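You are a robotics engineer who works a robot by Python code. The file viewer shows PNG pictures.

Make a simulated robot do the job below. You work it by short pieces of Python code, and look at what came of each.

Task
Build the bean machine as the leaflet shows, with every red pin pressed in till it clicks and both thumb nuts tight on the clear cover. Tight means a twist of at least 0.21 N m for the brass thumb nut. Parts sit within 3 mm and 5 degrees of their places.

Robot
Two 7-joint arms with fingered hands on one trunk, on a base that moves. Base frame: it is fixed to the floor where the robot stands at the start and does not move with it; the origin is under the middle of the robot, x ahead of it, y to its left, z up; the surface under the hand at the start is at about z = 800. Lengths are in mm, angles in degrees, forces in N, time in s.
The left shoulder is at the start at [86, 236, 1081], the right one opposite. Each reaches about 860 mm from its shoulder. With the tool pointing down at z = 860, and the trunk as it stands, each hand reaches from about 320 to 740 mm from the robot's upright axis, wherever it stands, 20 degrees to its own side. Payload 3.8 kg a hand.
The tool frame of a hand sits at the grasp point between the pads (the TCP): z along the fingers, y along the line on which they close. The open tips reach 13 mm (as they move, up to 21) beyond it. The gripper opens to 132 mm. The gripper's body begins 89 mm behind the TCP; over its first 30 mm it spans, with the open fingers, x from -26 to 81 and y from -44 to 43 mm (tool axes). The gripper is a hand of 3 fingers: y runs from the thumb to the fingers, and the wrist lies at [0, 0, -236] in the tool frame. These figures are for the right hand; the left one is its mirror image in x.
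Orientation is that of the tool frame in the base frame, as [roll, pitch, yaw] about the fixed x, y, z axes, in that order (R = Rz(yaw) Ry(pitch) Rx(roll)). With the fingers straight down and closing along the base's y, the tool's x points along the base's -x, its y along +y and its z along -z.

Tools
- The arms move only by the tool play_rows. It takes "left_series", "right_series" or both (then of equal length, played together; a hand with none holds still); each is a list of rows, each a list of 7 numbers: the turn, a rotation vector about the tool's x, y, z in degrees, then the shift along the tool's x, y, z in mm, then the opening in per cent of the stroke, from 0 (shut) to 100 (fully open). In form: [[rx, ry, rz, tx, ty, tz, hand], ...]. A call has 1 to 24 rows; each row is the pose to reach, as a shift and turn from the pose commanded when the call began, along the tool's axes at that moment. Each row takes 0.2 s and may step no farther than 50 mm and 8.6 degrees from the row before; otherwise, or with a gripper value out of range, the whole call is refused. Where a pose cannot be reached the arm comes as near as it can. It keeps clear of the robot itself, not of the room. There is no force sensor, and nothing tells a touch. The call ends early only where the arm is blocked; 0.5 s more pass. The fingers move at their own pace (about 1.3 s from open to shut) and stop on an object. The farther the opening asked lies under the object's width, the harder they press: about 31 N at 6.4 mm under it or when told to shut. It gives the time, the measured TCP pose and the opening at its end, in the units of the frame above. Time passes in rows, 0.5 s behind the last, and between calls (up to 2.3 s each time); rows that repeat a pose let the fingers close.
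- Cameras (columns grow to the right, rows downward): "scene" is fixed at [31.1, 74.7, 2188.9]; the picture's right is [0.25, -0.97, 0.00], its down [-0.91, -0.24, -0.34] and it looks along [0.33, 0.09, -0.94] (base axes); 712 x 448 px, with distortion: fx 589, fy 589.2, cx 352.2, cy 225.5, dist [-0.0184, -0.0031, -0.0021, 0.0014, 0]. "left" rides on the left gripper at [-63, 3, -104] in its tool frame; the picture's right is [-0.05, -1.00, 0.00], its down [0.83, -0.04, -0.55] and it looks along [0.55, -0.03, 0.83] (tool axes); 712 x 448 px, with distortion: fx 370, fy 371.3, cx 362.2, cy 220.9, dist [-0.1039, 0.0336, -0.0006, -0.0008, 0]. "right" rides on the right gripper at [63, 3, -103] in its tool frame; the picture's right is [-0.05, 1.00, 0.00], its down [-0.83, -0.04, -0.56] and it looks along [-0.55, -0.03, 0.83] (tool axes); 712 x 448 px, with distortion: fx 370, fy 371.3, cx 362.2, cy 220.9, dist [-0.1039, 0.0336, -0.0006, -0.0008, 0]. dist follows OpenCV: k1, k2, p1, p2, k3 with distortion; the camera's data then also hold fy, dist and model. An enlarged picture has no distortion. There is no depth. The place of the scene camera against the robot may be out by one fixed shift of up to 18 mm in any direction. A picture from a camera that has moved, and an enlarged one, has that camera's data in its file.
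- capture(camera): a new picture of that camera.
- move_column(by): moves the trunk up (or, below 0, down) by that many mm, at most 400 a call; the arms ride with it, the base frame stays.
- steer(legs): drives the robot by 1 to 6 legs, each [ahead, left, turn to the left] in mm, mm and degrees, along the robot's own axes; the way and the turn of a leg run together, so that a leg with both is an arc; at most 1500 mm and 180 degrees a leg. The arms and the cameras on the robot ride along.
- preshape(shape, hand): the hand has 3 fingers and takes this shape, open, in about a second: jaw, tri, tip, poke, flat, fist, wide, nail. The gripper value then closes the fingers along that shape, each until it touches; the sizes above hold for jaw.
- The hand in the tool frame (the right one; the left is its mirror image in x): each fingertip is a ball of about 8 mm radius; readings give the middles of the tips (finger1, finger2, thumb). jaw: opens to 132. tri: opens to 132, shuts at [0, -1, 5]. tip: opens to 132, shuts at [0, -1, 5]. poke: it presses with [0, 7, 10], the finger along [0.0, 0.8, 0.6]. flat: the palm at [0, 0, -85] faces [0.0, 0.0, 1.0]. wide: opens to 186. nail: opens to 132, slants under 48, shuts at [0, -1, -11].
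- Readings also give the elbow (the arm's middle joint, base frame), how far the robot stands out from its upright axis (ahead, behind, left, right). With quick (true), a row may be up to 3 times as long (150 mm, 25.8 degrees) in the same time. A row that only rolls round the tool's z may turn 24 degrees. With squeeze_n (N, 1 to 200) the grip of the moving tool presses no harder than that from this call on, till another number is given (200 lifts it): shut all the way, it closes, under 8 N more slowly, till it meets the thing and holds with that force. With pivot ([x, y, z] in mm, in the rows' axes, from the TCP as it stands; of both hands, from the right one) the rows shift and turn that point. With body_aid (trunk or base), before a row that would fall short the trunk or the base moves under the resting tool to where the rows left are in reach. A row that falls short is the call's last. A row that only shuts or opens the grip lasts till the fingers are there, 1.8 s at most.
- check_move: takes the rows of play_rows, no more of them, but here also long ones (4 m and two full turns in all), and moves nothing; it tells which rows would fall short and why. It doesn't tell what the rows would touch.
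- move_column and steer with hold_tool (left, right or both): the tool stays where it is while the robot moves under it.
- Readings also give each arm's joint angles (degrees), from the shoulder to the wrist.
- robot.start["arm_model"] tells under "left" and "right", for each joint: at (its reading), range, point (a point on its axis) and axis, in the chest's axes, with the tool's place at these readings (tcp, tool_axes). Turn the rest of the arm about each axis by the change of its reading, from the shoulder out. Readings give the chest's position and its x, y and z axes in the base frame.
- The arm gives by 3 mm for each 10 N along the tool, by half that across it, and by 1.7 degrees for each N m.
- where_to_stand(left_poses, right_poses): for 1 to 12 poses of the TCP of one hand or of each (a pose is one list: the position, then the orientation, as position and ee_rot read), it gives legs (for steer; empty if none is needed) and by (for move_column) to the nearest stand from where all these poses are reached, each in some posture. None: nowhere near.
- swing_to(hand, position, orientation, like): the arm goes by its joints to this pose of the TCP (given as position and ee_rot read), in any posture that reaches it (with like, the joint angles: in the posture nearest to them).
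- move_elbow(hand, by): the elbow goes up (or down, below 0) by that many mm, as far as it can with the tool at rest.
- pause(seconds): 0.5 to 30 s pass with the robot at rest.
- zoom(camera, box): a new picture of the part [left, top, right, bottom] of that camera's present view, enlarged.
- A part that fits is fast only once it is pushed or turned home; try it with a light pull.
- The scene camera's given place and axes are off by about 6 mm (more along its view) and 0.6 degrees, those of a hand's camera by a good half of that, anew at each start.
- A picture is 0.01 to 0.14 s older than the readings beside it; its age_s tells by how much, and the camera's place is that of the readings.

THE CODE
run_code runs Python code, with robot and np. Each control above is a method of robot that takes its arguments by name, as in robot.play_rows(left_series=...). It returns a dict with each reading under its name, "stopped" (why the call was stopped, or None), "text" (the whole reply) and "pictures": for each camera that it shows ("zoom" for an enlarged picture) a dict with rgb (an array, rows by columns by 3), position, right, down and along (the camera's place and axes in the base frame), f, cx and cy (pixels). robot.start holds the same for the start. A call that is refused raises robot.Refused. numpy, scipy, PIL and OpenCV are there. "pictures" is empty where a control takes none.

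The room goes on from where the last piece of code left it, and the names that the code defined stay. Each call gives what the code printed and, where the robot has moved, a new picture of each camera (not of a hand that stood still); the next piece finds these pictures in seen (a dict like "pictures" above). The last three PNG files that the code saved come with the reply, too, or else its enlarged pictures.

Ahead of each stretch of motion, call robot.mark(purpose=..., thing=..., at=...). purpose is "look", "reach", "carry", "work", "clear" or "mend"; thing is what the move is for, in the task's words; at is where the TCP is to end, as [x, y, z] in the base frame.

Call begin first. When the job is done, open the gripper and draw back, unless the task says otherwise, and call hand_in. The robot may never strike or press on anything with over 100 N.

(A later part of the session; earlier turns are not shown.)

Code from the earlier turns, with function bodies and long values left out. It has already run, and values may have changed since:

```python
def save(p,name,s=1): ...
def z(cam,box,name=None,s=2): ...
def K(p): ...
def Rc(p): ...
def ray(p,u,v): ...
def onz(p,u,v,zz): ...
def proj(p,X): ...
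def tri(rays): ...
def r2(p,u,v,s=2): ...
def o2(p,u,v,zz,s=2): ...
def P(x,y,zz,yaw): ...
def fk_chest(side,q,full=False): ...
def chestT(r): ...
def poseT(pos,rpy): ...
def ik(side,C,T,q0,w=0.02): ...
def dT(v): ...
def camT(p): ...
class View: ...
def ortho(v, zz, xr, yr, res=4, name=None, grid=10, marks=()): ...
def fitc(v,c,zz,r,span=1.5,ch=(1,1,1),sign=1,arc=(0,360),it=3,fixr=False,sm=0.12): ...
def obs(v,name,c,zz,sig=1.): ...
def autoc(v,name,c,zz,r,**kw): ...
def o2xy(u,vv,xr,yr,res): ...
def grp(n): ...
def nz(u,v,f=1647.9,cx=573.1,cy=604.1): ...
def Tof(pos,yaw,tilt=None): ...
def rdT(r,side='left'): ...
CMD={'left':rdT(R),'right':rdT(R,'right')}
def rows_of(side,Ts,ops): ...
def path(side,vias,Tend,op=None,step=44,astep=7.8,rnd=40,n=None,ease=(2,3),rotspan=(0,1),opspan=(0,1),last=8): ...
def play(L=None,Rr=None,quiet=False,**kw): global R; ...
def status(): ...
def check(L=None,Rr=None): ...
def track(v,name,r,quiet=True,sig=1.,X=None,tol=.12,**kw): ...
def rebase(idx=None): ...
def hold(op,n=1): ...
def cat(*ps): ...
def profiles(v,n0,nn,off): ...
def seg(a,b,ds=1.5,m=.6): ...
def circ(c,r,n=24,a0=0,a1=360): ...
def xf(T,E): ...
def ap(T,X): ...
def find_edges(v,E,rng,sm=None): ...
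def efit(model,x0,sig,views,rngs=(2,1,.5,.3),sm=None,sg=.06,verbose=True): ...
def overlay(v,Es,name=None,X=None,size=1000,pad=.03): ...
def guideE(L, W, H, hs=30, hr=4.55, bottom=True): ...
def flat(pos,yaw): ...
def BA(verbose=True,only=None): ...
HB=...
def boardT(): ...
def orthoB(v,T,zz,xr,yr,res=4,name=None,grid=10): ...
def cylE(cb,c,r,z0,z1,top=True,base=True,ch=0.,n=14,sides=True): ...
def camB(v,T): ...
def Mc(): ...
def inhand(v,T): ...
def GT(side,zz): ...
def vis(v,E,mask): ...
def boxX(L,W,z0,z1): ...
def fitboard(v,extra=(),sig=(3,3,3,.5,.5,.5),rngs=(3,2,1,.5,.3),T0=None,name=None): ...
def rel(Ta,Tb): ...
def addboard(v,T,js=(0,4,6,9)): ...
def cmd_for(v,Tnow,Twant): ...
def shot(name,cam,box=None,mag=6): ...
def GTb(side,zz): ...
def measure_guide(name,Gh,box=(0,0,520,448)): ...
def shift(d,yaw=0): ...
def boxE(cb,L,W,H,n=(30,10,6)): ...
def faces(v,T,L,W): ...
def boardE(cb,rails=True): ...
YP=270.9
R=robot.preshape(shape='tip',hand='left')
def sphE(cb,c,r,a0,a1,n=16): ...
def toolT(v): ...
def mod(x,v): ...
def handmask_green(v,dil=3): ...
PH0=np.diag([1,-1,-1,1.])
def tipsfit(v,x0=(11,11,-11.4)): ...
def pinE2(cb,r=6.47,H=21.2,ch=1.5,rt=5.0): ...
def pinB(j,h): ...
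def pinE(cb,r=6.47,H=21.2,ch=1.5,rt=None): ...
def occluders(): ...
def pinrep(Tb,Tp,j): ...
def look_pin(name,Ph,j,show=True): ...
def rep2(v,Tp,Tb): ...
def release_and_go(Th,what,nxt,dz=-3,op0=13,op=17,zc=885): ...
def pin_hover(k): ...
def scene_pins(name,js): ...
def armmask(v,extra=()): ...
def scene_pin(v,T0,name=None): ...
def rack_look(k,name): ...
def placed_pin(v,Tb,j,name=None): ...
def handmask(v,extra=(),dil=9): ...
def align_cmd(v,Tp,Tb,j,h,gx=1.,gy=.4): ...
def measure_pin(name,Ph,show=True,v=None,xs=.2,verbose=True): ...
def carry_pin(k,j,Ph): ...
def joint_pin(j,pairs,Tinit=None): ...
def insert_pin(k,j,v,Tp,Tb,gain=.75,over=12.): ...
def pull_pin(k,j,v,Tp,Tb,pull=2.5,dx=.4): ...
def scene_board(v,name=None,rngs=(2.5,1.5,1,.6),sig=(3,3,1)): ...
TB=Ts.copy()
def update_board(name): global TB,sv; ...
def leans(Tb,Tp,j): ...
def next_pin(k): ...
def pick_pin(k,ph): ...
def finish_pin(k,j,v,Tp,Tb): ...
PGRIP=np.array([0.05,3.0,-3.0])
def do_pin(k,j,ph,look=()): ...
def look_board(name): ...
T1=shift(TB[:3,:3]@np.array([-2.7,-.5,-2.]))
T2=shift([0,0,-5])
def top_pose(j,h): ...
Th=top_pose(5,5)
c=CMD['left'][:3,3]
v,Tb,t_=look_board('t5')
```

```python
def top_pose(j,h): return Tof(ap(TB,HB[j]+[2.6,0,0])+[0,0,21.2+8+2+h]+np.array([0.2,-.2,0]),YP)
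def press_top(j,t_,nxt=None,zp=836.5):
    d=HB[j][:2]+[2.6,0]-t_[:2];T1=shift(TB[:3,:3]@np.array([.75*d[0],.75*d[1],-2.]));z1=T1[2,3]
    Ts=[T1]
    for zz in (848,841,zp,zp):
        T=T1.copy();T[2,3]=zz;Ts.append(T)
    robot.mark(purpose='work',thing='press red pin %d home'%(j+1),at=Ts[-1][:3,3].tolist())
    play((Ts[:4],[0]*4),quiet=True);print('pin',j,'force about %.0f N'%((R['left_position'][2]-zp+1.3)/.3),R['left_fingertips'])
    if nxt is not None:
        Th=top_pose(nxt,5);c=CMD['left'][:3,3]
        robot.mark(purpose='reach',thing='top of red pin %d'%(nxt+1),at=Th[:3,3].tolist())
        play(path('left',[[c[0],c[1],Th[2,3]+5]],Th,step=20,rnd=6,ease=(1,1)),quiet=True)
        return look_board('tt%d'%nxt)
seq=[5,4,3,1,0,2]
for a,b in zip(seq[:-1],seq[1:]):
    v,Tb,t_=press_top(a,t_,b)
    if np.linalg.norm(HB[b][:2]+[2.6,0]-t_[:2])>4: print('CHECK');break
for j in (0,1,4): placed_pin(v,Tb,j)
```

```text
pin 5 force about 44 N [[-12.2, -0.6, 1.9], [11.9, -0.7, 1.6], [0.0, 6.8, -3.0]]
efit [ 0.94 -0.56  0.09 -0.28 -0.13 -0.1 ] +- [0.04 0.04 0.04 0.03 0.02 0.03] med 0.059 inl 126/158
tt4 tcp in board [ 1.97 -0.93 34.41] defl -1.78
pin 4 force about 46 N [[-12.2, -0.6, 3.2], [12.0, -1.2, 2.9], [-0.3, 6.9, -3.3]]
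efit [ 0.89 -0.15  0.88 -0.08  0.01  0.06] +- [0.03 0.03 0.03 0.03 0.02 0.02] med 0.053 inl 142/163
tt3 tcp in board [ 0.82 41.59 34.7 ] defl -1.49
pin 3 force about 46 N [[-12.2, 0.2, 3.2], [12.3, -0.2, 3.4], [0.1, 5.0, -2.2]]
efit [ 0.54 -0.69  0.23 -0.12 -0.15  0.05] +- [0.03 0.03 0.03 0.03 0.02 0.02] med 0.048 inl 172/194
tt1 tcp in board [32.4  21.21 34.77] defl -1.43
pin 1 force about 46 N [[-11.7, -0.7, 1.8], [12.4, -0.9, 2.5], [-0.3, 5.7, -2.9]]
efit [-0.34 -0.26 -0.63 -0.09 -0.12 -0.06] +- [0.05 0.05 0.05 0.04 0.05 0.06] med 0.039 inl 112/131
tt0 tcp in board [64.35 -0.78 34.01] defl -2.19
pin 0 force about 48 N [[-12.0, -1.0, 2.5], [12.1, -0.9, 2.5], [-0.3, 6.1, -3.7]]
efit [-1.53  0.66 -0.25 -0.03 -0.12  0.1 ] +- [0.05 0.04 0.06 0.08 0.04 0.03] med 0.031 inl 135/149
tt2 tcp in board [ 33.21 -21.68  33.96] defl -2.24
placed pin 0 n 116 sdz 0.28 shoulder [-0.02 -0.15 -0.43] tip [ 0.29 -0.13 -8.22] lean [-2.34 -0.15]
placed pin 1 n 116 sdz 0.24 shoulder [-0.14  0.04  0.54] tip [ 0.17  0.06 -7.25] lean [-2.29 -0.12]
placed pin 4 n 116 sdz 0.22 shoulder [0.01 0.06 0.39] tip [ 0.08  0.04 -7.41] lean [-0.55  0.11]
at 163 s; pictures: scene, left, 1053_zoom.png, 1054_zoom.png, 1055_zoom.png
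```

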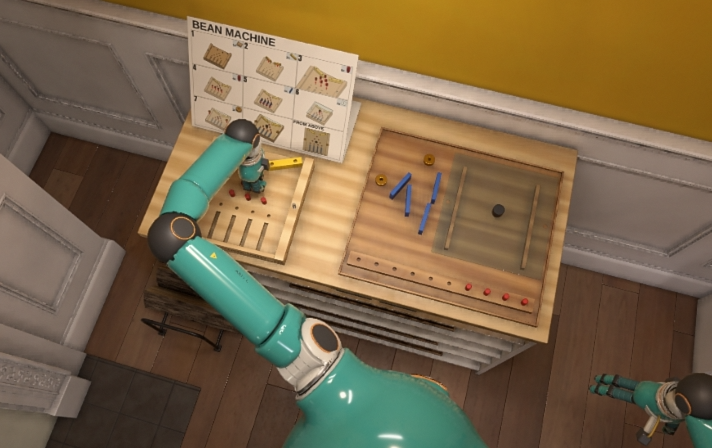

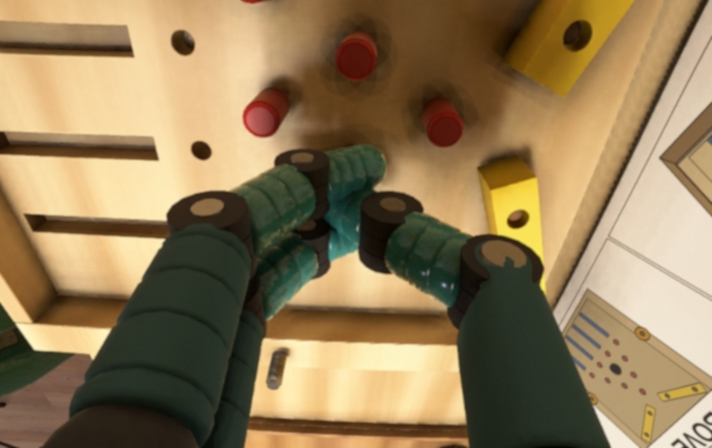

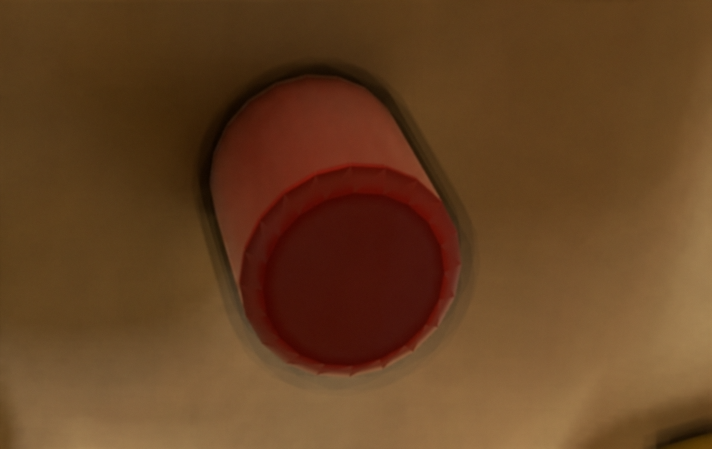

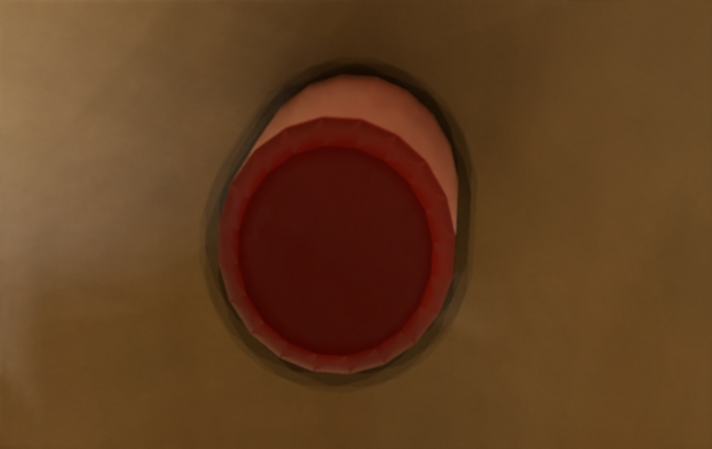

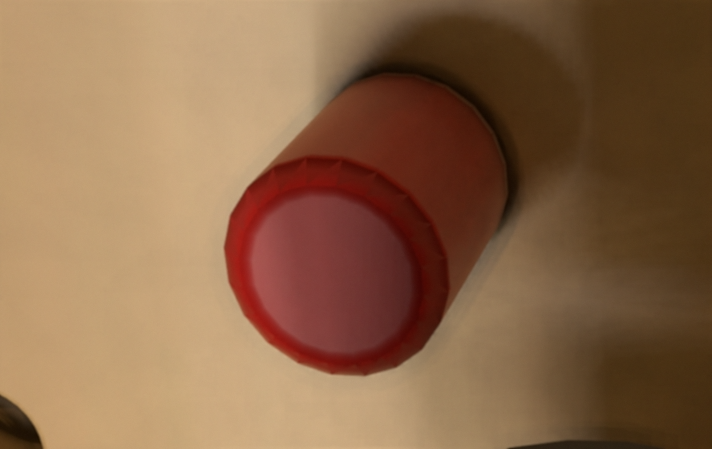

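```python
v_tt2=v
def press_top2(j,t_,off=4.2,zp=838):
    d=HB[j][:2]+[off,0.3]-t_[:2];T1=shift(TB[:3,:3]@np.array([.85*d[0],.85*d[1],-2.]));Ts=[T1]
    for zz in (848,842,zp):
        T=T1.copy();T[2,3]=zz;Ts.append(T)
    robot.mark(purpose='work',thing='press red pin %d home'%(j+1),at=Ts[-1][:3,3].tolist())
    play((Ts,[0]*4),quiet=True);print('pin',j,'force about %.0f N'%((R['left_position'][2]-zp+1.3)/.3),R['left_fingertips'])
press_top2(2,t_)
Th=pin_hover(6);c=CMD['left'][:3,3]
robot.mark(purpose='reach',thing='red pin 7',at=Th[:3,3].tolist())
play(path('left',[[c[0],c[1],892],[Th[0,3]+3,Th[1,3]+12,890]],Th,rnd=25,op=17,opspan=(.15,.4),ease=(3,3)))
v,ph,x=rack_look(6,'k6');update_board('sb6');sv.coverX(ap(TB,HB),6,pad=8)
for j in range(6): pinrep(TB,scene_pin(sv,TB@pinB(j,0)),j)
for j in (0,1,4): joint_pin(j,[(sv,TB),(v_tt2,v_tt2.Tb)])
orthoB(sv,TB,21.2,(-50,140),(-125,125),5,'b.png',20);
```

```text
pin 2 force about 38 N [[-13.1, -1.5, 2.4], [11.9, -1.1, 2.9], [0.5, 6.1, -3.4]]
t 168.9 cmd [ 433.07 -100.21  858.74] rd-cmd [ 2.13 -0.79 -0.54] [-0.   0.1  0.2] w 22.2 tips [[-12.0, 19.9, 5.5], [12.2, 19.8, 4.7], [-0.6, -19.8, 4.0]] q [101, 46, -62, 110, -93, 98, 106]
efit [-1.73  0.57 -0.93 -0.06 -0.01 -0.  ] +- [0.02 0.14 0.28 0.14 0.1  0.01] med 0.033 inl 112/116
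rack pin in hand [-0.66  3.49 16.93]
efit [-0.01 -0.   -0.  ] +- [0.02 0.02 0.01] med 0.054 inl 379/485
board moved [-0.01 -0.   -0.  ]
shoulder [0.05 0.15 0.03] tip [ 0.48  0.19 -7.76] lean [-3.1  -0.29]
shoulder [0.01 0.15 0.03] tip [ 0.41  0.21 -7.76] lean [-2.97 -0.46]
shoulder [0.2  0.31 0.05] tip [ 0.7   0.42 -7.74] lean [-3.68 -0.82]
shoulder [0.23 0.28 0.01] tip [ 0.5   0.37 -7.78] lean [-1.98 -0.64]
shoulder [0.35 0.28 0.01] tip [ 0.53  0.32 -7.79] lean [-1.3  -0.26]
shoulder [0.32 0.31 0.02] tip [ 0.65  0.38 -7.77] lean [-2.42 -0.46]
efit [-0.05 -1.07  0.28  2.46 -0.06 -0.    6.45 21.28  6.38] +- [0.03 0.03 0.09 0.13 0.13 0.01 0.02 0.15 0.03] med 0.033 inl 169/202
  top [-1.07  0.05 21.48] shoulder [-0.16  0.02  0.22]
efit [ 0.04 -1.01  0.24  2.32  0.1  -0.    6.49 21.22  6.4 ] +- [0.03 0.03 0.1  0.12 0.11 0.01 0.02 0.19 0.03] med 0.026 inl 162/202
  top [-1.01 -0.04 21.44] shoulder [-0.15 -0.01  0.24]
efit [-0.14 -0.17  0.5   0.59 -0.2   0.    6.46 21.22  6.39] +- [0.03 0.03 0.07 0.14 0.15 0.01 0.02 0.14 0.03] med 0.025 inl 165/202
  top [-0.17  0.14 21.7 ] shoulder [0.05 0.07 0.49]
at 169 s; pictures: scene, left, c.png, b.png
```

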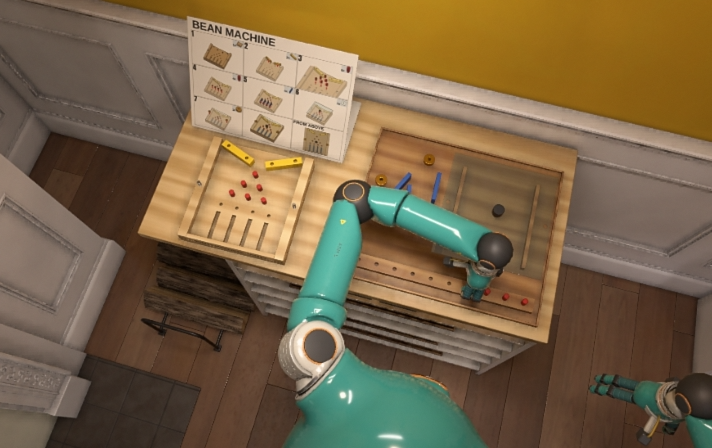

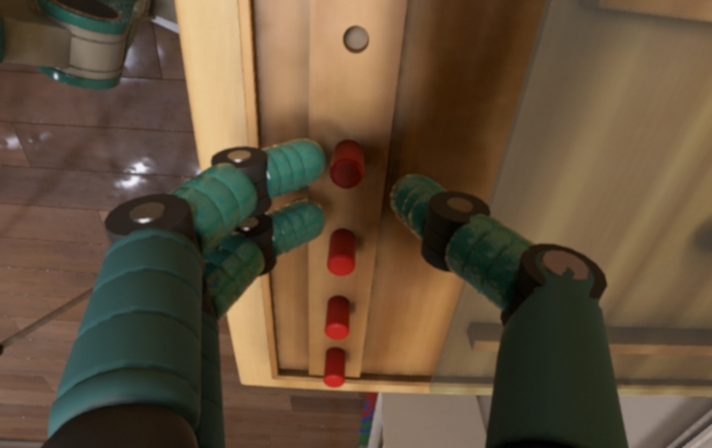

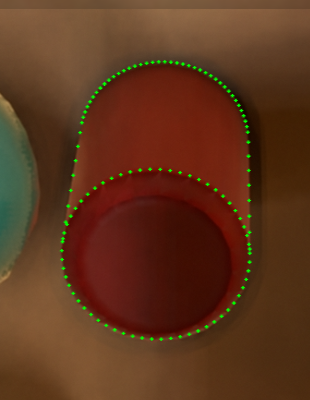

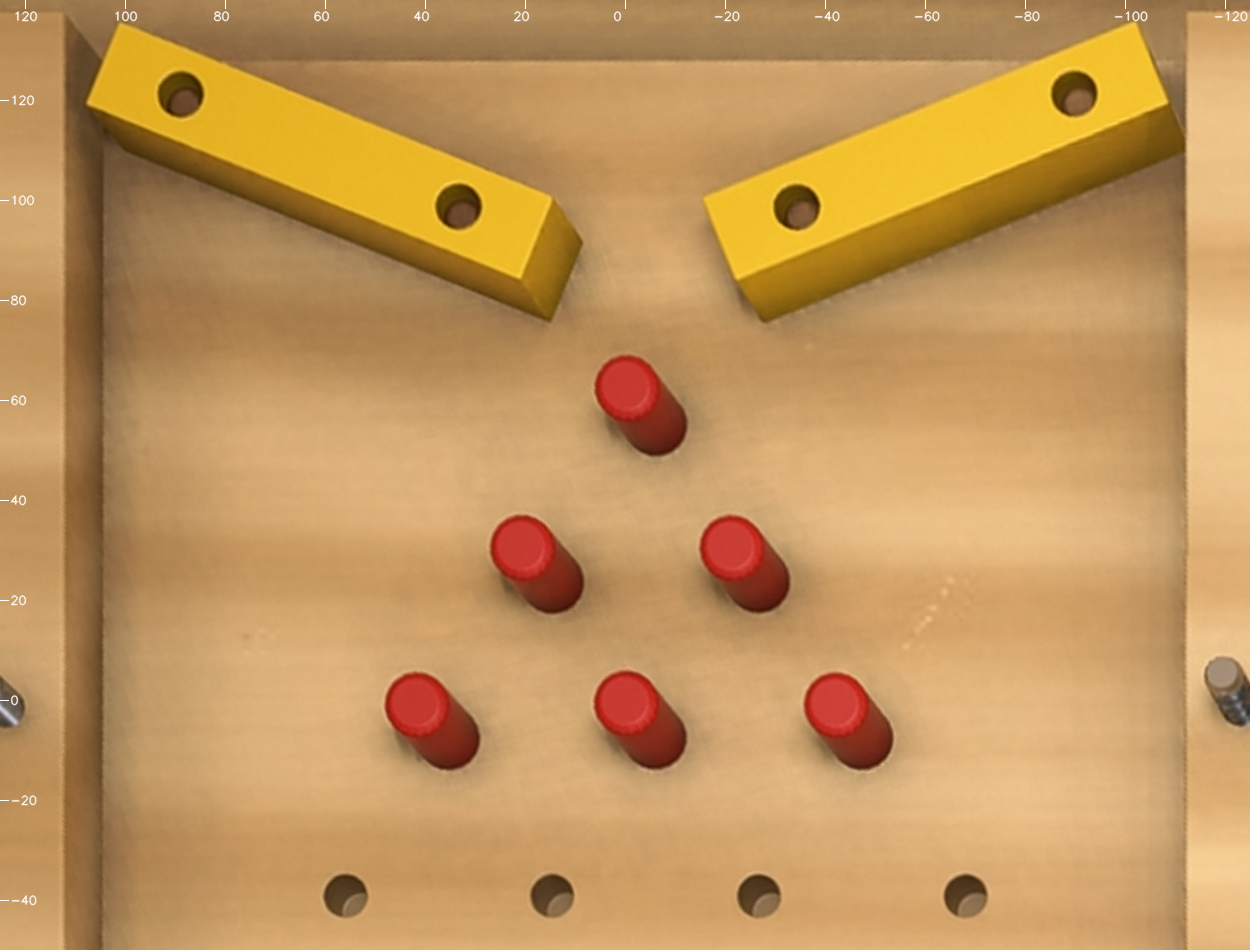

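```python
SQ=7.9;HOVB=np.array([.7,-.2,1.9])
ok=do_pin(6,6,ph)
if ok: ph=next_pin(7)
```

```text
t 171.5 cmd [432.57 -99.51 838.81] rd-cmd [ 0.53 -0.59  0.69] [-0.1  0.1  0.2] w 3.1 tips [[-12.5, 6.2, 5.6], [13.1, 9.4, 4.7], [-0.5, -9.7, 3.4]] q [99, 46, -64, 111, -96, 96, 106]
pin in hand [ 0.59 -2.89  4.65  2.46  1.89  0.04] score 1.70
t 176.0 cmd [490.11 541.7  849.78] rd-cmd [-1.41 -1.1  -0.58] [ 0.   -0.1   0.32] w 0.6 tips [[-12.5, 6.2, 5.6], [13.1, 9.4, 4.7], [0.6, -8.6, 3.8]] q [74, 126, -87, 88, -57, 65, -7]
pin in hand [ 0.37 -2.94  4.64  2.96  0.97  0.07] score 1.86
efit [ 0.22 -0.74 -0.8   0.04 -0.08 -0.01] +- [0.03 0.03 0.03 0.03 0.02 0.03] med 0.043 inl 147/180
shoulder [-0.99  0.43 11.33] tip [-1.08  0.61  3.54] lean [ 0.63 -1.35]
h6 tcp in board [-30.12  63.34  27.72] cmd z 849.78 defl -1.67 top [-32.76  62.93  32.53]
t 176.9 cmd [490.85 541.31 839.95] rd-cmd [-0.05  1.59  1.35] [-0.1  -0.1   0.32] w 0.7 tips [[-11.3, 5.6, 4.4], [13.1, 9.4, 4.7], [0.6, -8.6, 3.8]] q [73, 125, -87, 87, -57, 64, -6]
pin in hand [ 0.44 -2.82  5.89  1.52  1.56  0.09] score 1.82
efit [-0.58  0.43  0.15  0.25 -0.09 -0.07] +- [0.03 0.03 0.04 0.03 0.02 0.03] med 0.040 inl 133/174
shoulder [0.28 0.32 5.58] tip [ 0.01  0.59 -2.21] lean [ 2.01 -1.94]
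i6 tcp in board [-28.53  63.11  20.7 ] cmd z 839.95 defl 1.16 top [-30.98  62.61  26.76]
t 178.0 cmd [490.85 541.31 827.45] rd-cmd [0.45 0.39 6.45] [ 0.   -0.3   0.22] w 2.7 tips [[-12.5, 5.0, 4.5], [12.8, 9.2, 3.3], [0.5, -8.8, 3.2]] q [73, 124, -88, 87, -57, 63, -7]
pin in hand [ 0.28 -4.16  9.02  0.64  0.29  0.07] score 1.85
efit [-0.01  0.08 -0.95  0.07 -0.01 -0.19] +- [0.03 0.03 0.03 0.03 0.02 0.03] med 0.038 inl 128/165
shoulder [-0.11  0.06  0.62] tip [-0.48  0.16 -7.17] lean [ 2.71 -0.67]
j6 tcp in board [-27.48  63.19  12.54] cmd z 827.45 defl 5.5 top [-31.11  62.82  21.79]
t 178.9 cmd [491.55 541.31 838.34] rd-cmd [-0.55 -0.01 -3.44] [-0.    0.1   0.02] w 1.8 tips [[-11.6, 4.7, 3.8], [12.3, 9.1, 5.8], [0.5, -8.8, 3.2]] q [73, 125, -87, 87, -57, 63, -7]
pin in hand [ 0.52 -4.42  7.41  1.73  2.12  0.11] score 1.88
efit [-0.2  -0.1   0.17  0.13 -0.1  -0.04] +- [0.03 0.03 0.03 0.03 0.02 0.03] med 0.042 inl 136/173
shoulder [-0.28  0.3   0.66] tip [-0.57  0.63 -7.13] lean [ 2.1  -2.45]
u6 tcp in board [-27.59  62.95  14.14] cmd z 838.34 defl -3.81 top [-31.5   62.39  21.83]
HOLDS
t 184.7 cmd [ 432.48 -145.2   858.74] rd-cmd [0.72 1.4  1.46] [-0.2  0.1 -0.2] w 19.8 tips [[-12.2, 19.3, 6.6], [11.7, 19.7, 6.4], [0.1, -19.9, 5.3]] q [105, 39, -64, 102, -94, 98, 105]
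efit [-0.97 -1.51 -0.6  -0.15  0.06 -0.  ] +- [0.02 0.15 0.31 0.14 0.1  0.01] med 0.039 inl 109/116
rack pin in hand [ 0.84  3.15 16.84]
efit [ 0.  0. -0.] +- [0.02 0.02 0.01] med 0.054 inl 360/465
board moved [ 0.  0. -0.]
at 185 s; pictures: scene, left, a.png, c.png
```

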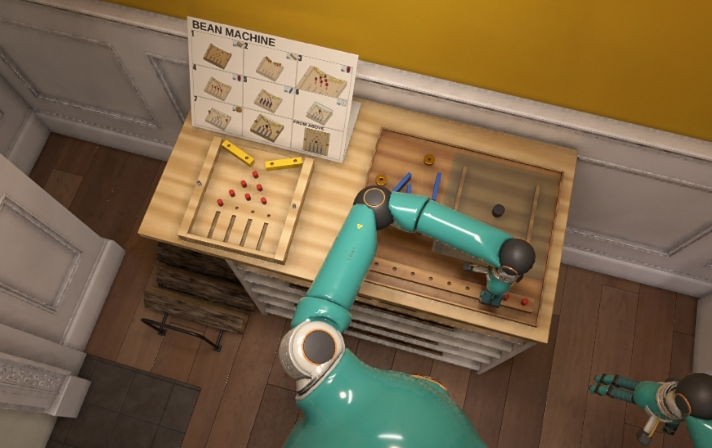

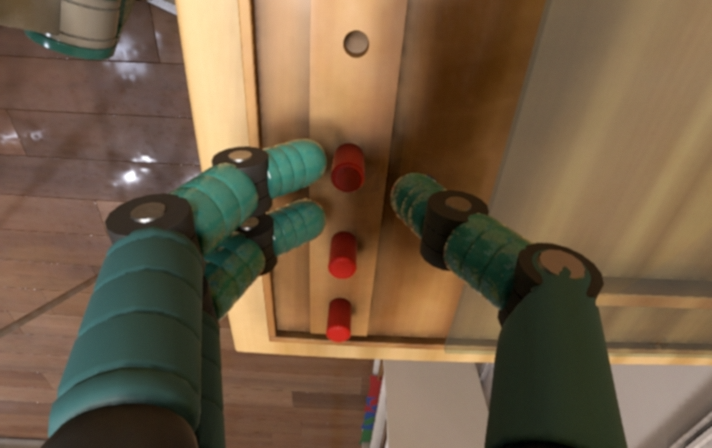

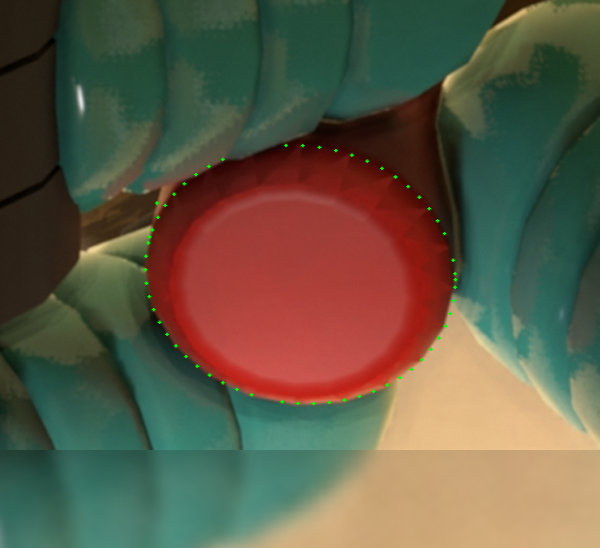

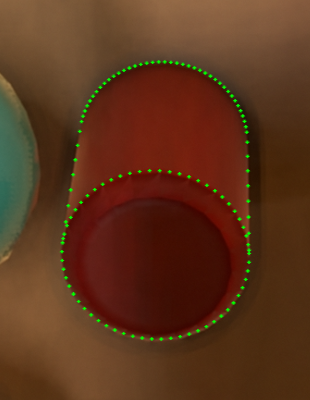

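```python
def pick_pin(k,ph):
    d=ph-PGRIP;d[:2]*=.7
    Tg=CMD['left']@dT([*d,0,0,0])
    robot.mark(purpose='reach',thing='red pin %d'%(k+1),at=Tg[:3,3].tolist())
    p=path('left',[[*Tg[:2,3],CMD['left'][2,3]-6]],Tg,n=3,ease=(0,1),rnd=3)
    play(cat(p,([Tg,Tg],[9,0])),squeeze_n=SQ)
    v,Tp=measure_pin('g%d'%k,PH0);return inhand(v,Tp)
ok=do_pin(7,7,ph,look=(6,))
if ok: ph=next_pin(8)
```

```text
t 187.3 cmd [ 432.38 -145.76  838.9 ] rd-cmd [ 1.32  0.46 -1.3 ] [-0.2  0.1 -0.2] w 2.8 tips [[-12.2, 7.7, 4.8], [12.4, 10.1, 4.6], [0.4, -10.0, 3.9]] q [103, 39, -66, 102, -96, 96, 105]
pin in hand [ 0.16 -2.7   4.87  0.02  0.53  0.  ] score 1.84
t 191.8 cmd [490.46 499.7  849.56] rd-cmd [-0.36 -1.3  -0.56] [ 0.   -0.    0.22] w 2.3 tips [[-12.2, 7.7, 4.8], [12.2, 7.9, 4.6], [0.5, -8.1, 2.5]] q [74, 127, -83, 95, -61, 65, 2]
pin in hand [-0.05 -3.8   5.08  3.57 -0.68 -0.03] score 1.81
efit [-0.59  0.13  0.62 -0.28  0.02 -0.07] +- [0.03 0.03 0.05 0.03 0.02 0.02] med 0.071 inl 126/181
shoulder [ 0.12 -0.39 11.26] tip [ 0.1  -0.37  3.46] lean [ 0.16 -0.1 ]
h7 tcp in board [-28.36  20.6   27.14] cmd z 849.56 defl -2.01 top [-31.82  20.58  32.46]
placed pin 6 n 116 sdz 0.24 shoulder [ 0.05 -0.13  0.85] tip [ 0.21  0.15 -6.94] lean [-1.12 -2.1 ]
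t 192.7 cmd [490.38 499.97 839.8 ] rd-cmd [ 0.82 -0.27  2.1 ] [ 0.1  -0.1   0.32] w 2.5 tips [[-11.8, 7.9, 5.2], [12.2, 7.9, 4.6], [0.5, -8.1, 2.5]] q [73, 126, -83, 95, -61, 64, 2]
pin in hand [ 0.09 -3.91  5.84  3.59  0.55  0.05] score 1.79
efit [ 0.17  0.11  1.08  0.02 -0.12  0.1 ] +- [0.04 0.04 0.04 0.04 0.02 0.03] med 0.046 inl 122/146
shoulder [ 0.16 -0.02  5.69] tip [ 0.15  0.13 -2.1 ] lean [ 0.11 -1.12]
i7 tcp in board [-28.27  20.73  20.81] cmd z 839.8 defl 1.42 top [-31.8   20.56  26.89]
t 193.9 cmd [490.38 499.97 827.3 ] rd-cmd [ 2.02 -0.17  5.5 ] [ 0.2  -0.3   0.22] w 3.5 tips [[-11.8, 7.0, 4.1], [12.3, 7.8, 4.0], [0.5, -8.1, 2.5]] q [73, 126, -84, 95, -61, 62, 2]
pin in hand [-0.18 -4.52  8.76  3.38 -1.27 -0.06] score 1.87
efit [ 0.23  0.42 -0.29  0.01 -0.04  0.1 ] +- [0.03 0.05 0.11 0.06 0.06 0.03] med 0.040 inl 121/130
shoulder [ 0.19 -0.21  0.37] tip [ 0.18 -0.31 -7.43] lean [0.04 0.7 ]
j7 tcp in board [-27.81  20.97  12.55] cmd z 827.3 defl 5.66 top [-31.8   21.04  21.57]
t 194.9 cmd [491.08 499.97 838.35] rd-cmd [ 0.52 -0.47 -2.15] [-0.    0.1   0.32] w 2.5 tips [[-12.1, 8.4, 5.6], [12.9, 8.4, 5.3], [0.5, -8.1, 2.5]] q [76, 126, -85, 95, -62, 64, 3]
pin in hand [-0.19 -4.53  7.03  4.37 -1.57 -0.08] score 1.82
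efit [ 0.54 -0.36  0.46  0.1  -0.01 -0.  ] +- [0.03 0.04 0.1  0.05 0.06 0.03] med 0.036 inl 139/162
shoulder [ 0.18 -0.27  0.5 ] tip [ 0.26 -0.42 -7.3 ] lean [-0.63  1.09]
u7 tcp in board [-27.99  21.02  14.39] cmd z 838.35 defl -3.57 top [-32.06  21.14  21.7 ]
HOLDS
t 200.7 cmd [ 431.87 -190.22  858.74] rd-cmd [ 0.33 -0.88  0.36] [-0.1 -0.1 -0.2] w 22.4 tips [[-12.0, 19.0, 5.5], [11.8, 20.0, 5.4], [0.4, -19.9, 4.0]] q [108, 32, -67, 93, -94, 96, 104]
efit [ 0.21  0.03 -0.03 -0.19  0.12  0.  ] +- [0.02 0.14 0.3  0.13 0.1  0.01] med 0.033 inl 106/116
rack pin in hand [ 0.1   3.56 16.07]
efit [ 0.  0. -0.] +- [0.02 0.02 0.01] med 0.058 inl 339/445
board moved [ 0.  0. -0.]
at 201 s; pictures: scene, left, a.png, c.png
```

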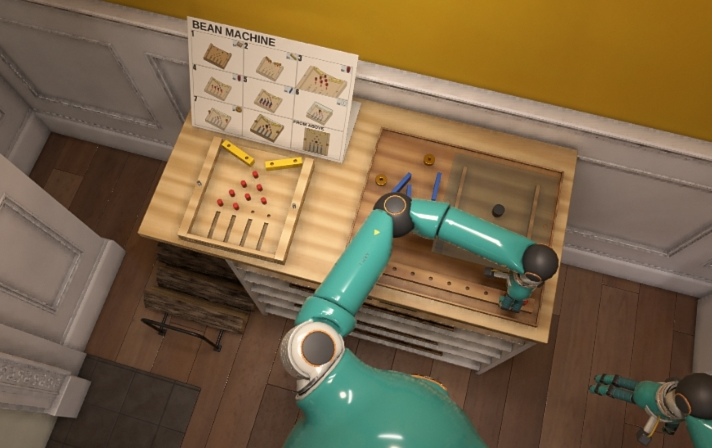

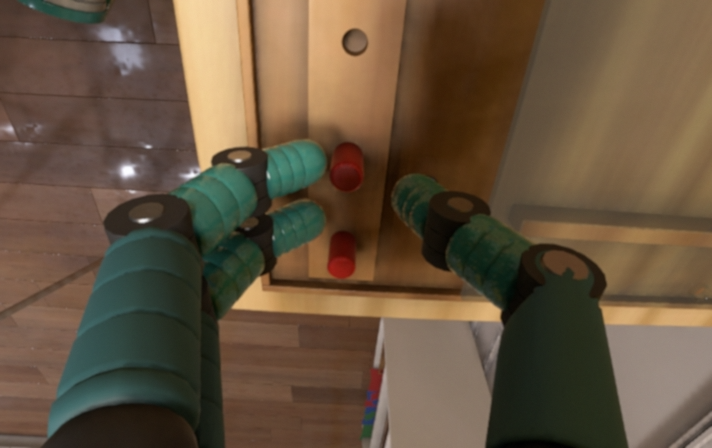

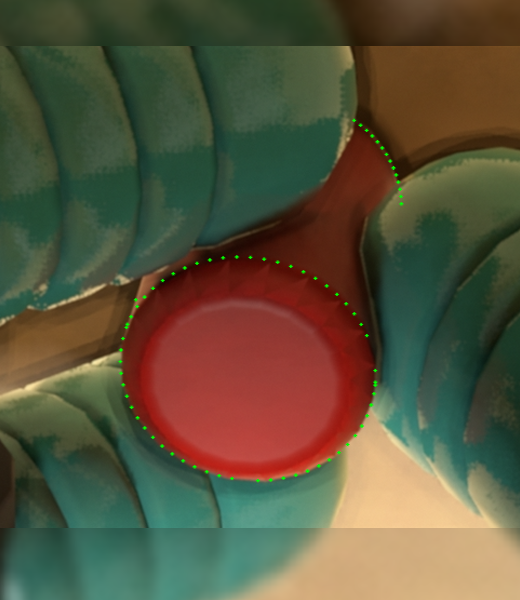

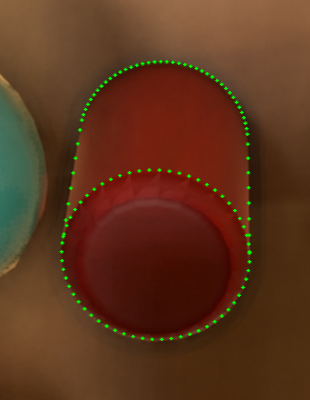

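```python
PGRIP=np.array([0.05,3.1,-2.4])
ok=do_pin(8,8,ph,look=(7,))
if ok: ph=next_pin(9)
```

```text
t 203.3 cmd [ 431.55 -190.26  840.27] rd-cmd [1.55 0.56 0.53] [-0.1 -0.  -0.2] w 4.4 tips [[-11.9, 9.4, 4.9], [12.4, 10.0, 4.8], [-0.3, -8.9, 3.7]] q [107, 32, -68, 93, -95, 94, 104]
pin in hand [ 0.38 -3.55  3.21  1.6   1.1   0.02] score 1.77
t 207.7 cmd [490.93 457.69 851.22] rd-cmd [ 0.47 -1.29 -1.02] [0.2  0.   0.32] w 3.4 tips [[-11.0, 7.2, 5.4], [12.7, 9.0, 4.1], [-0.3, -8.9, 3.7]] q [74, 127, -78, 102, -64, 65, 11]
pin in hand [ 0.22 -3.4   3.54  1.6  -0.01  0.01] score 1.81
efit [-0.85 -0.34 -0.45 -0.41 -0.12  0.03] +- [0.05 0.03 0.1  0.06 0.02 0.02] med 0.057 inl 113/142
shoulder [-0.46 -0.26 11.49] tip [-0.74 -0.15  3.69] lean [ 2.06 -0.87]
h8 tcp in board [-28.53 -21.29  28.92] cmd z 851.22 defl -1.89 top [-31.7  -21.58  32.67]
placed pin 7 n 116 sdz 0.23 shoulder [0.07 0.01 0.64] tip [ 0.1   0.08 -7.16] lean [-0.17 -0.48]
t 208.6 cmd [491.4  457.82 841.23] rd-cmd [1.4  0.08 1.07] [ 0.2  -0.2   0.22] w 4.0 tips [[-12.2, 7.0, 3.5], [12.3, 9.0, 4.5], [-0.3, -8.9, 3.7]] q [73, 126, -79, 102, -64, 64, 11]
pin in hand [-0.1  -3.21  5.02 -0.25 -1.15 -0.01] score 1.83
efit [-0.61 -0.13 -0.9  -0.44  0.07  0.04] +- [0.05 0.03 0.1  0.06 0.02 0.02] med 0.070 inl 110/142
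shoulder [0.64 0.49 5.95] tip [ 0.13  0.47 -1.83] lean [3.73 0.18]
i8 tcp in board [-27.08 -20.44  21.9 ] cmd z 841.23 defl 1.07 top [-29.98 -20.44  27.11]
t 210.0 cmd [491.4  457.82 828.73] rd-cmd [2.3  1.28 4.77] [ 0.2  -0.2   0.42] w 4.5 tips [[-12.2, 7.0, 3.5], [12.5, 7.7, 3.4], [-0.1, -7.5, 2.8]] q [72, 126, -80, 102, -65, 62, 11]
pin in hand [-0.17 -4.24  8.55  0.77 -1.66 -0.01] score 1.86
efit [-1.68  0.42 -0.08 -0.42 -0.12  0.  ] +- [0.04 0.03 0.1  0.06 0.02 0.02] med 0.061 inl 114/151
shoulder [0.42 0.   0.98] tip [ 0.06 -0.07 -6.81] lean [2.67 0.52]
j8 tcp in board [-26.87 -20.77  13.36] cmd z 828.73 defl 5.03 top [-30.59 -20.8   22.15]
t 210.8 cmd [492.1  457.82 839.16] rd-cmd [ 0.5   0.58 -4.36] [ 0.   -0.1   0.42] w 3.5 tips [[-12.2, 7.0, 3.5], [11.3, 8.8, 4.3], [-0.1, -7.5, 2.8]] q [72, 126, -79, 102, -64, 63, 11]
pin in hand [-0.14 -4.57  6.76  2.97 -1.51 -0.  ] score 1.89
efit [-0.36  1.02 -1.05 -0.47 -0.02  0.01] +- [0.05 0.03 0.1  0.06 0.02 0.02] med 0.073 inl 108/144
shoulder [ 0.28 -0.    0.84] tip [ 0.19 -0.07 -6.96] lean [0.66 0.52]
u8 tcp in board [-27.34 -20.8   15.01] cmd z 839.16 defl -3.75 top [-31.48 -20.81  22.04]
HOLDS
t 216.7 cmd [ 431.29 -235.25  858.74] rd-cmd [ 1.41 -0.25 -0.34] [ 0.1  0.2 -0.2] w 20.2 tips [[-11.5, 18.8, 6.4], [12.6, 19.6, 5.8], [-0.2, -20.4, 5.2]] q [111, 24, -67, 82, -95, 96, 101]
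efit [-2.41  0.    0.76 -0.31  0.11 -0.  ] +- [0.02 0.14 0.31 0.13 0.1  0.01] med 0.034 inl 107/116
rack pin in hand [-0.69  2.63 15.76]
efit [0. 0. 0.] +- [0.02 0.02 0.01] med 0.058 inl 318/425
board moved [0. 0. 0.]
at 217 s; pictures: scene, left, a.png, c.png
```

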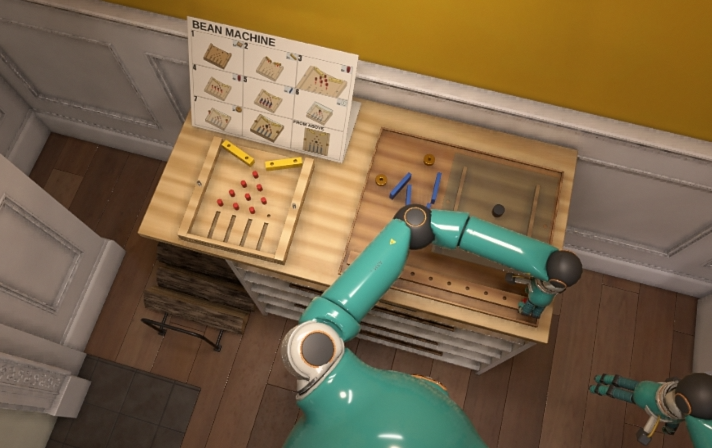

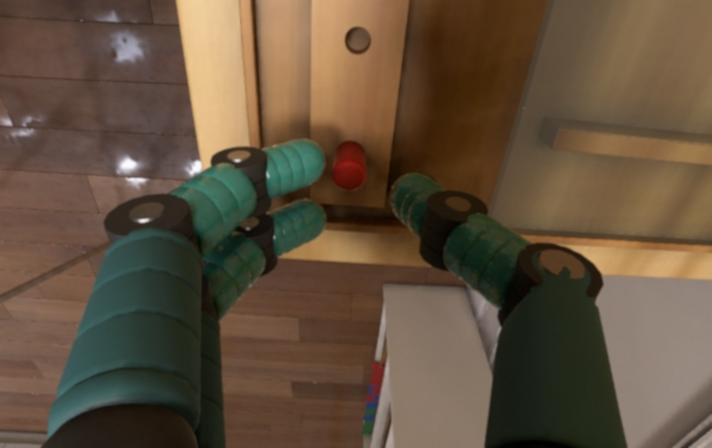

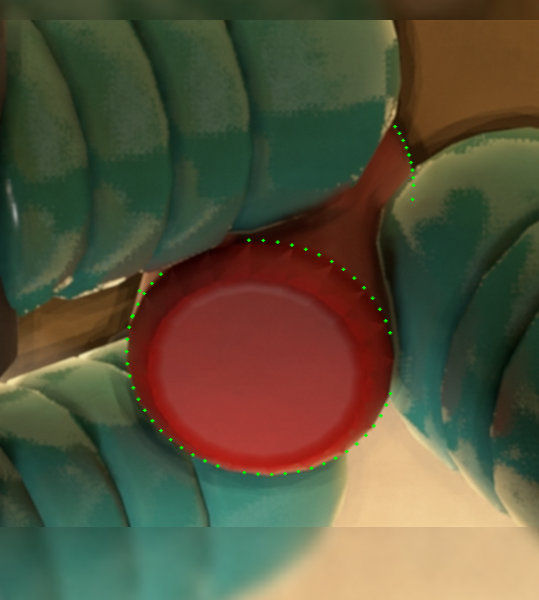

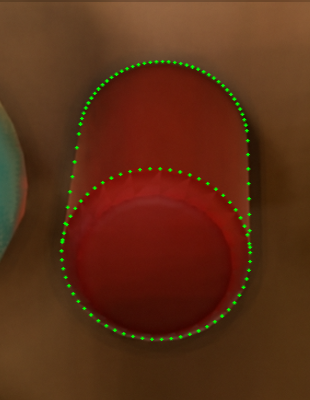

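```python
Ph=pick_pin(9,ph)
v,Tp,Tb=carry_pin(9,9,Ph)
Tb=fitboard(v,occluders()+[ap(Tp,boxX(13,13,-30,0))],rngs=(2,1,.5,.3),name='b.png');pinrep(Tb,Tp,9)
for j in (8,5): placed_pin(v,Tb,j)
```

```text
t 219.7 cmd [ 431.61 -234.73  840.58] rd-cmd [ 1.69 -0.57 -0.08] [-0.   0.2 -0.2] w 3.1 tips [[-12.6, 10.4, 5.1], [11.7, 9.9, 4.8], [0.5, -10.1, 4.4]] q [110, 24, -68, 82, -96, 95, 101]
pin in hand [ 0.03 -2.7   1.63  0.66 -0.06 -0.  ] score 1.75
t 224.2 cmd [491.4  415.68 852.79] rd-cmd [ 1.    0.12 -0.09] [0.2  0.1  0.42] w 3.5 tips [[-11.5, 9.8, 4.6], [12.2, 7.4, 3.5], [-0.3, -8.0, 2.1]] q [71, 126, -72, 108, -66, 66, 19]
pin in hand [-0.15 -3.88  2.21  3.17 -1.53 -0.08] score 1.72
efit [-0.23  0.23  1.15  0.09 -0.18  0.04] +- [0.05 0.03 0.15 0.09 0.03 0.02] med 0.035 inl 111/132
shoulder [-0.51  0.31 13.34] tip [-0.61  0.17  5.55] lean [0.75 0.99]
h9 tcp in board [-28.51 -62.43  32.07] cmd z 852.79 defl -0.32 top [-32.23 -62.33  34.54]
efit [-0.23  0.23  1.15  0.09 -0.18  0.04] +- [0.05 0.03 0.15 0.09 0.03 0.02] med 0.036 inl 111/132
shoulder [-0.51  0.31 13.34] tip [-0.61  0.17  5.55] lean [0.75 0.99]
placed pin 8 n 116 sdz 0.24 shoulder [-0.02 -0.13  0.08] tip [-0.05 -0.01 -7.72] lean [ 0.23 -0.87]
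placed pin 5 n 116 sdz 0.28 shoulder [-0.12 -0.01  0.12] tip [ 0.04 -0.04 -7.68] lean [-1.18  0.21]
at 224 s; pictures: scene, left, a.png, b.png
```

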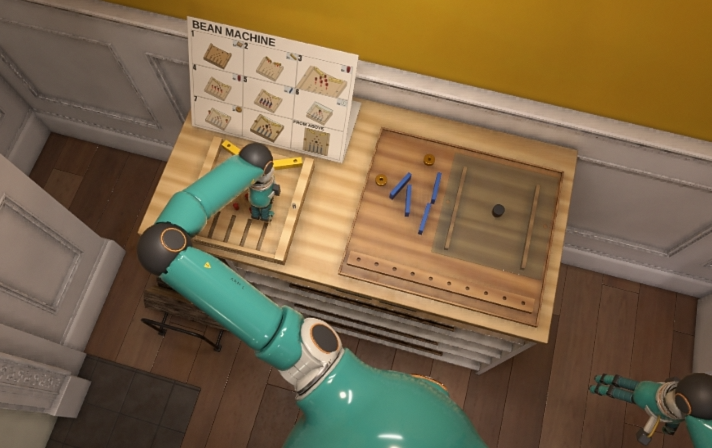

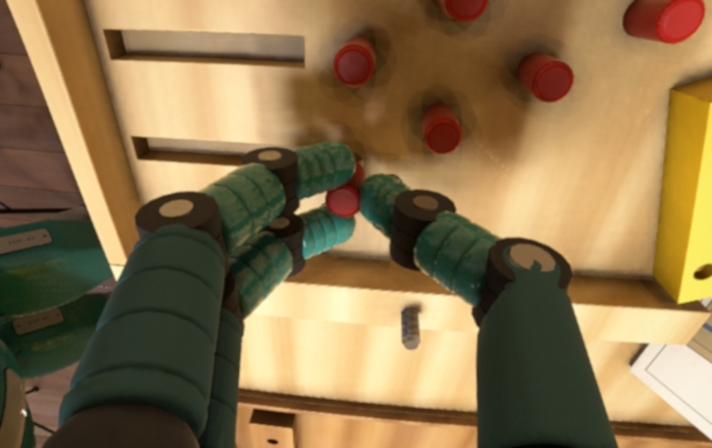

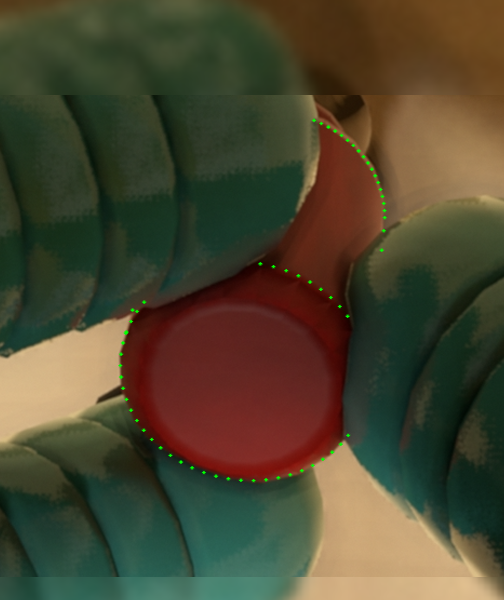

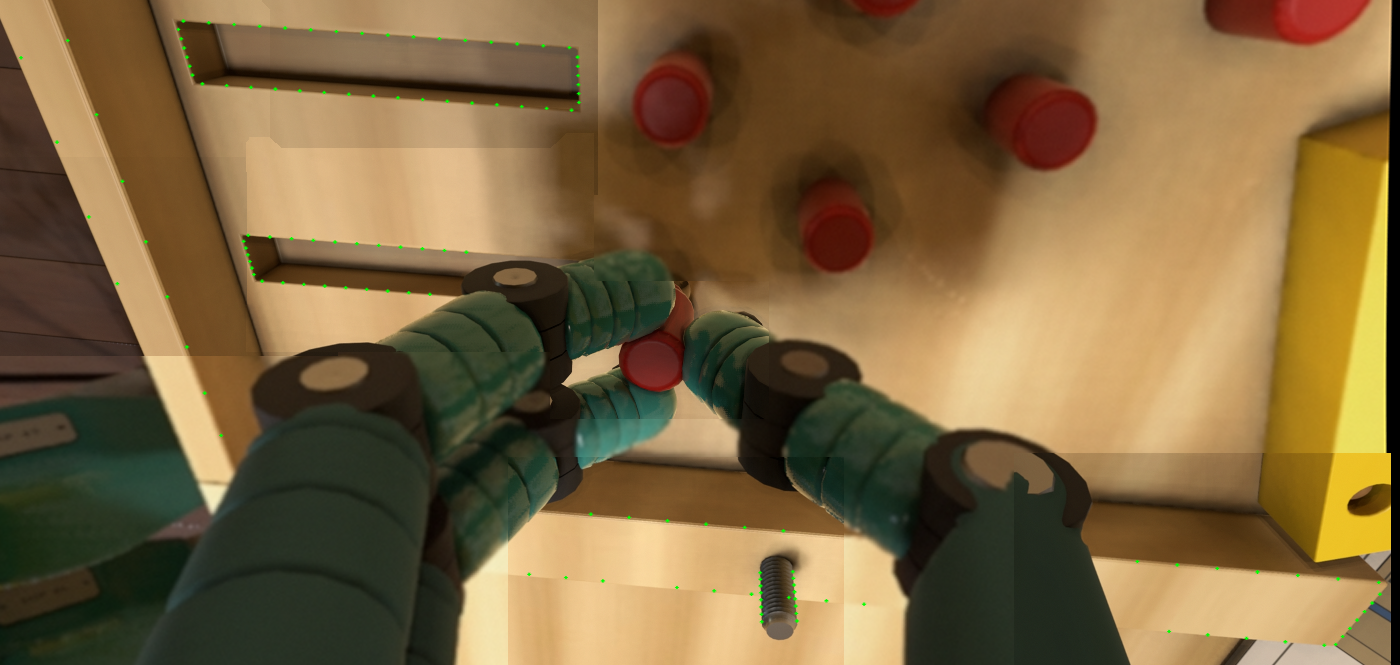

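```python
ok=finish_pin(9,9,v,Tp,Tb)
if ok:
    T1=shift([0,0,-2.5])
    robot.mark(purpose='clear',thing='red pin 10',at=T1[:3,3].tolist())
    play(([T1,T1],[0,13]),quiet=True)
    Th=top_pose(9,8);c=CMD['left'][:3,3]
    robot.mark(purpose='reach',thing='top of red pin 10',at=Th[:3,3].tolist())
    play(cat(path('left',[],Th,n=3,ease=(1,0)),([Th],[0])),squeeze_n=200)
    v,Tb,t_=look_board('tt9')
    seq=[9,8,7,6]
    for a,b in zip(seq,seq[1:]+[None]):
        press_top2(a,t_,off=3.0,zp=837)
        if b is None: break
        Th=top_pose(b,5);Th[0,3]+=1.2;c=CMD['left'][:3,3]
        robot.mark(purpose='reach',thing='top of red pin %d'%(b+1),at=Th[:3,3].tolist())
        play(path('left',[[c[0],c[1],Th[2,3]+5]],Th,step=20,rnd=6,ease=(1,1)),quiet=True)
        v,Tb,t_=look_board('tt%d'%b)
        if np.linalg.norm(HB[b][:2]+[2.6,0]-t_[:2])>4: print('CHECK');break
sd=shot('sd0','scene',[365,135,460,245])
ortho(sd,836,(500,760),(0,200),4,'b.png',20);
```

```text
t 225.1 cmd [491.81 415.54 840.94] rd-cmd [ 0.79 -0.64  2.96] [0.2  0.   0.42] w 3.6 tips [[-12.1, 9.0, 4.5], [12.2, 7.4, 3.5], [-0.3, -8.0, 2.1]] q [70, 125, -73, 108, -67, 64, 20]
pin in hand [-0.11 -3.89  3.32  2.19 -0.1  -0.01] score 1.70
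efit [-1.19  0.47  0.39  0.15 -0.21 -0.01] +- [0.05 0.03 0.16 0.1  0.03 0.02] med 0.038 inl 109/129
shoulder [ 0.18 -0.08  4.52] tip [-0.04 -0.01 -3.27] lean [ 1.62 -0.51]
i9 tcp in board [-27.56 -63.32  22.15] cmd z 840.94 defl 1.6 top [-31.22 -63.27  25.71]
t 226.2 cmd [491.81 415.54 828.44] rd-cmd [ 0.69 -0.64  6.46] [-0.1  -0.3  -0.18] w 4.4 tips [[-12.3, 7.8, 4.2], [11.6, 6.6, 3.7], [-1.2, -7.2, 2.7]] q [70, 125, -74, 108, -67, 62, 19]
pin in hand [-0.27 -4.79  7.8   2.89 -1.61 -0.08] score 1.86
efit [-0.76 -0.2   0.1   0.03 -0.23  0.04] +- [0.08 0.06 0.15 0.1  0.04 0.04] med 0.042 inl 106/125
shoulder [ 0.27 -0.42  0.26] tip [ 0.18 -0.6  -7.54] lean [0.66 1.32]
j9 tcp in board [-27.18 -63.18  13.37] cmd z 828.44 defl 5.33 top [-31.48 -62.93  21.45]
t 227.1 cmd [492.51 415.54 839.17] rd-cmd [-0.61 -1.14 -2.17] [-0.1  -0.2  -0.28] w 3.5 tips [[-11.6, 9.1, 4.2], [11.4, 7.1, 3.8], [-0.1, -7.0, 2.4]] q [70, 125, -73, 108, -66, 63, 19]
pin in hand [-0.25 -4.74  6.14  3.66 -1.07 -0.05] score 1.91
efit [ 0.01 -1.47  0.28  0.05 -0.24  0.02] +- [0.08 0.06 0.16 0.1  0.04 0.04] med 0.041 inl 106/126
shoulder [ 0.11 -0.12  0.29] tip [ 0.1  -0.24 -7.5 ] lean [0.12 0.91]
u9 tcp in board [-27.51 -63.03  15.06] cmd z 839.17 defl -3.71 top [-31.84 -62.78  21.49]
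HOLDS
t 230.8 cmd [489.35 415.75 859.59] rd-cmd [ 0.55 -0.75 -2.09] [-0.2  0.3 -0.2] w 0.2 tips [[-11.7, 2.6, 2.6], [11.1, 0.6, 3.1], [1.0, -1.7, 1.4]] q [74, 129, -75, 111, -67, 62, 19]
efit [-0.06  0.36 -1.36  0.16 -0.1  -0.01] +- [0.07 0.04 0.17 0.11 0.03 0.03] med 0.051 inl 89/113
tt9 tcp in board [-30.71 -63.36  36.39] defl -2.81
pin 9 force about 46 N [[-11.9, -0.1, 1.6], [11.9, -0.6, 1.7], [-0.2, 3.4, -2.0]]
efit [ 0.34  1.03  0.35 -0.24 -0.11  0.04] +- [0.04 0.03 0.06 0.04 0.02 0.02] med 0.064 inl 114/138
tt8 tcp in board [-27.87 -20.4   33.42] defl -2.77
pin 8 force about 40 N [[-12.0, -1.5, 2.1], [11.9, -3.0, 1.8], [0.2, 5.6, -3.6]]
efit [-0.22 -0.15  0.72 -0.23  0.01  0.13] +- [0.04 0.03 0.04 0.03 0.02 0.02] med 0.069 inl 115/144
tt7 tcp in board [-29.04  21.18  34.39] defl -1.80
pin 7 force about 35 N [[-11.6, -2.6, 1.4], [12.3, -4.9, 1.0], [0.2, 6.7, -4.1]]
efit [-0.88  0.38  1.48  0.44 -0.66  0.07] +- [0.05 0.03 0.05 0.03 0.03 0.03] med 0.111 inl 81/141
tt6 tcp in board [-29.08  62.91  33.58] defl -2.61
pin 6 force about 39 N [[-12.2, -0.9, 1.6], [12.4, -2.3, 2.3], [0.4, 5.7, -3.2]]
at 243 s; pictures: scene, left, a.png, b.png
```

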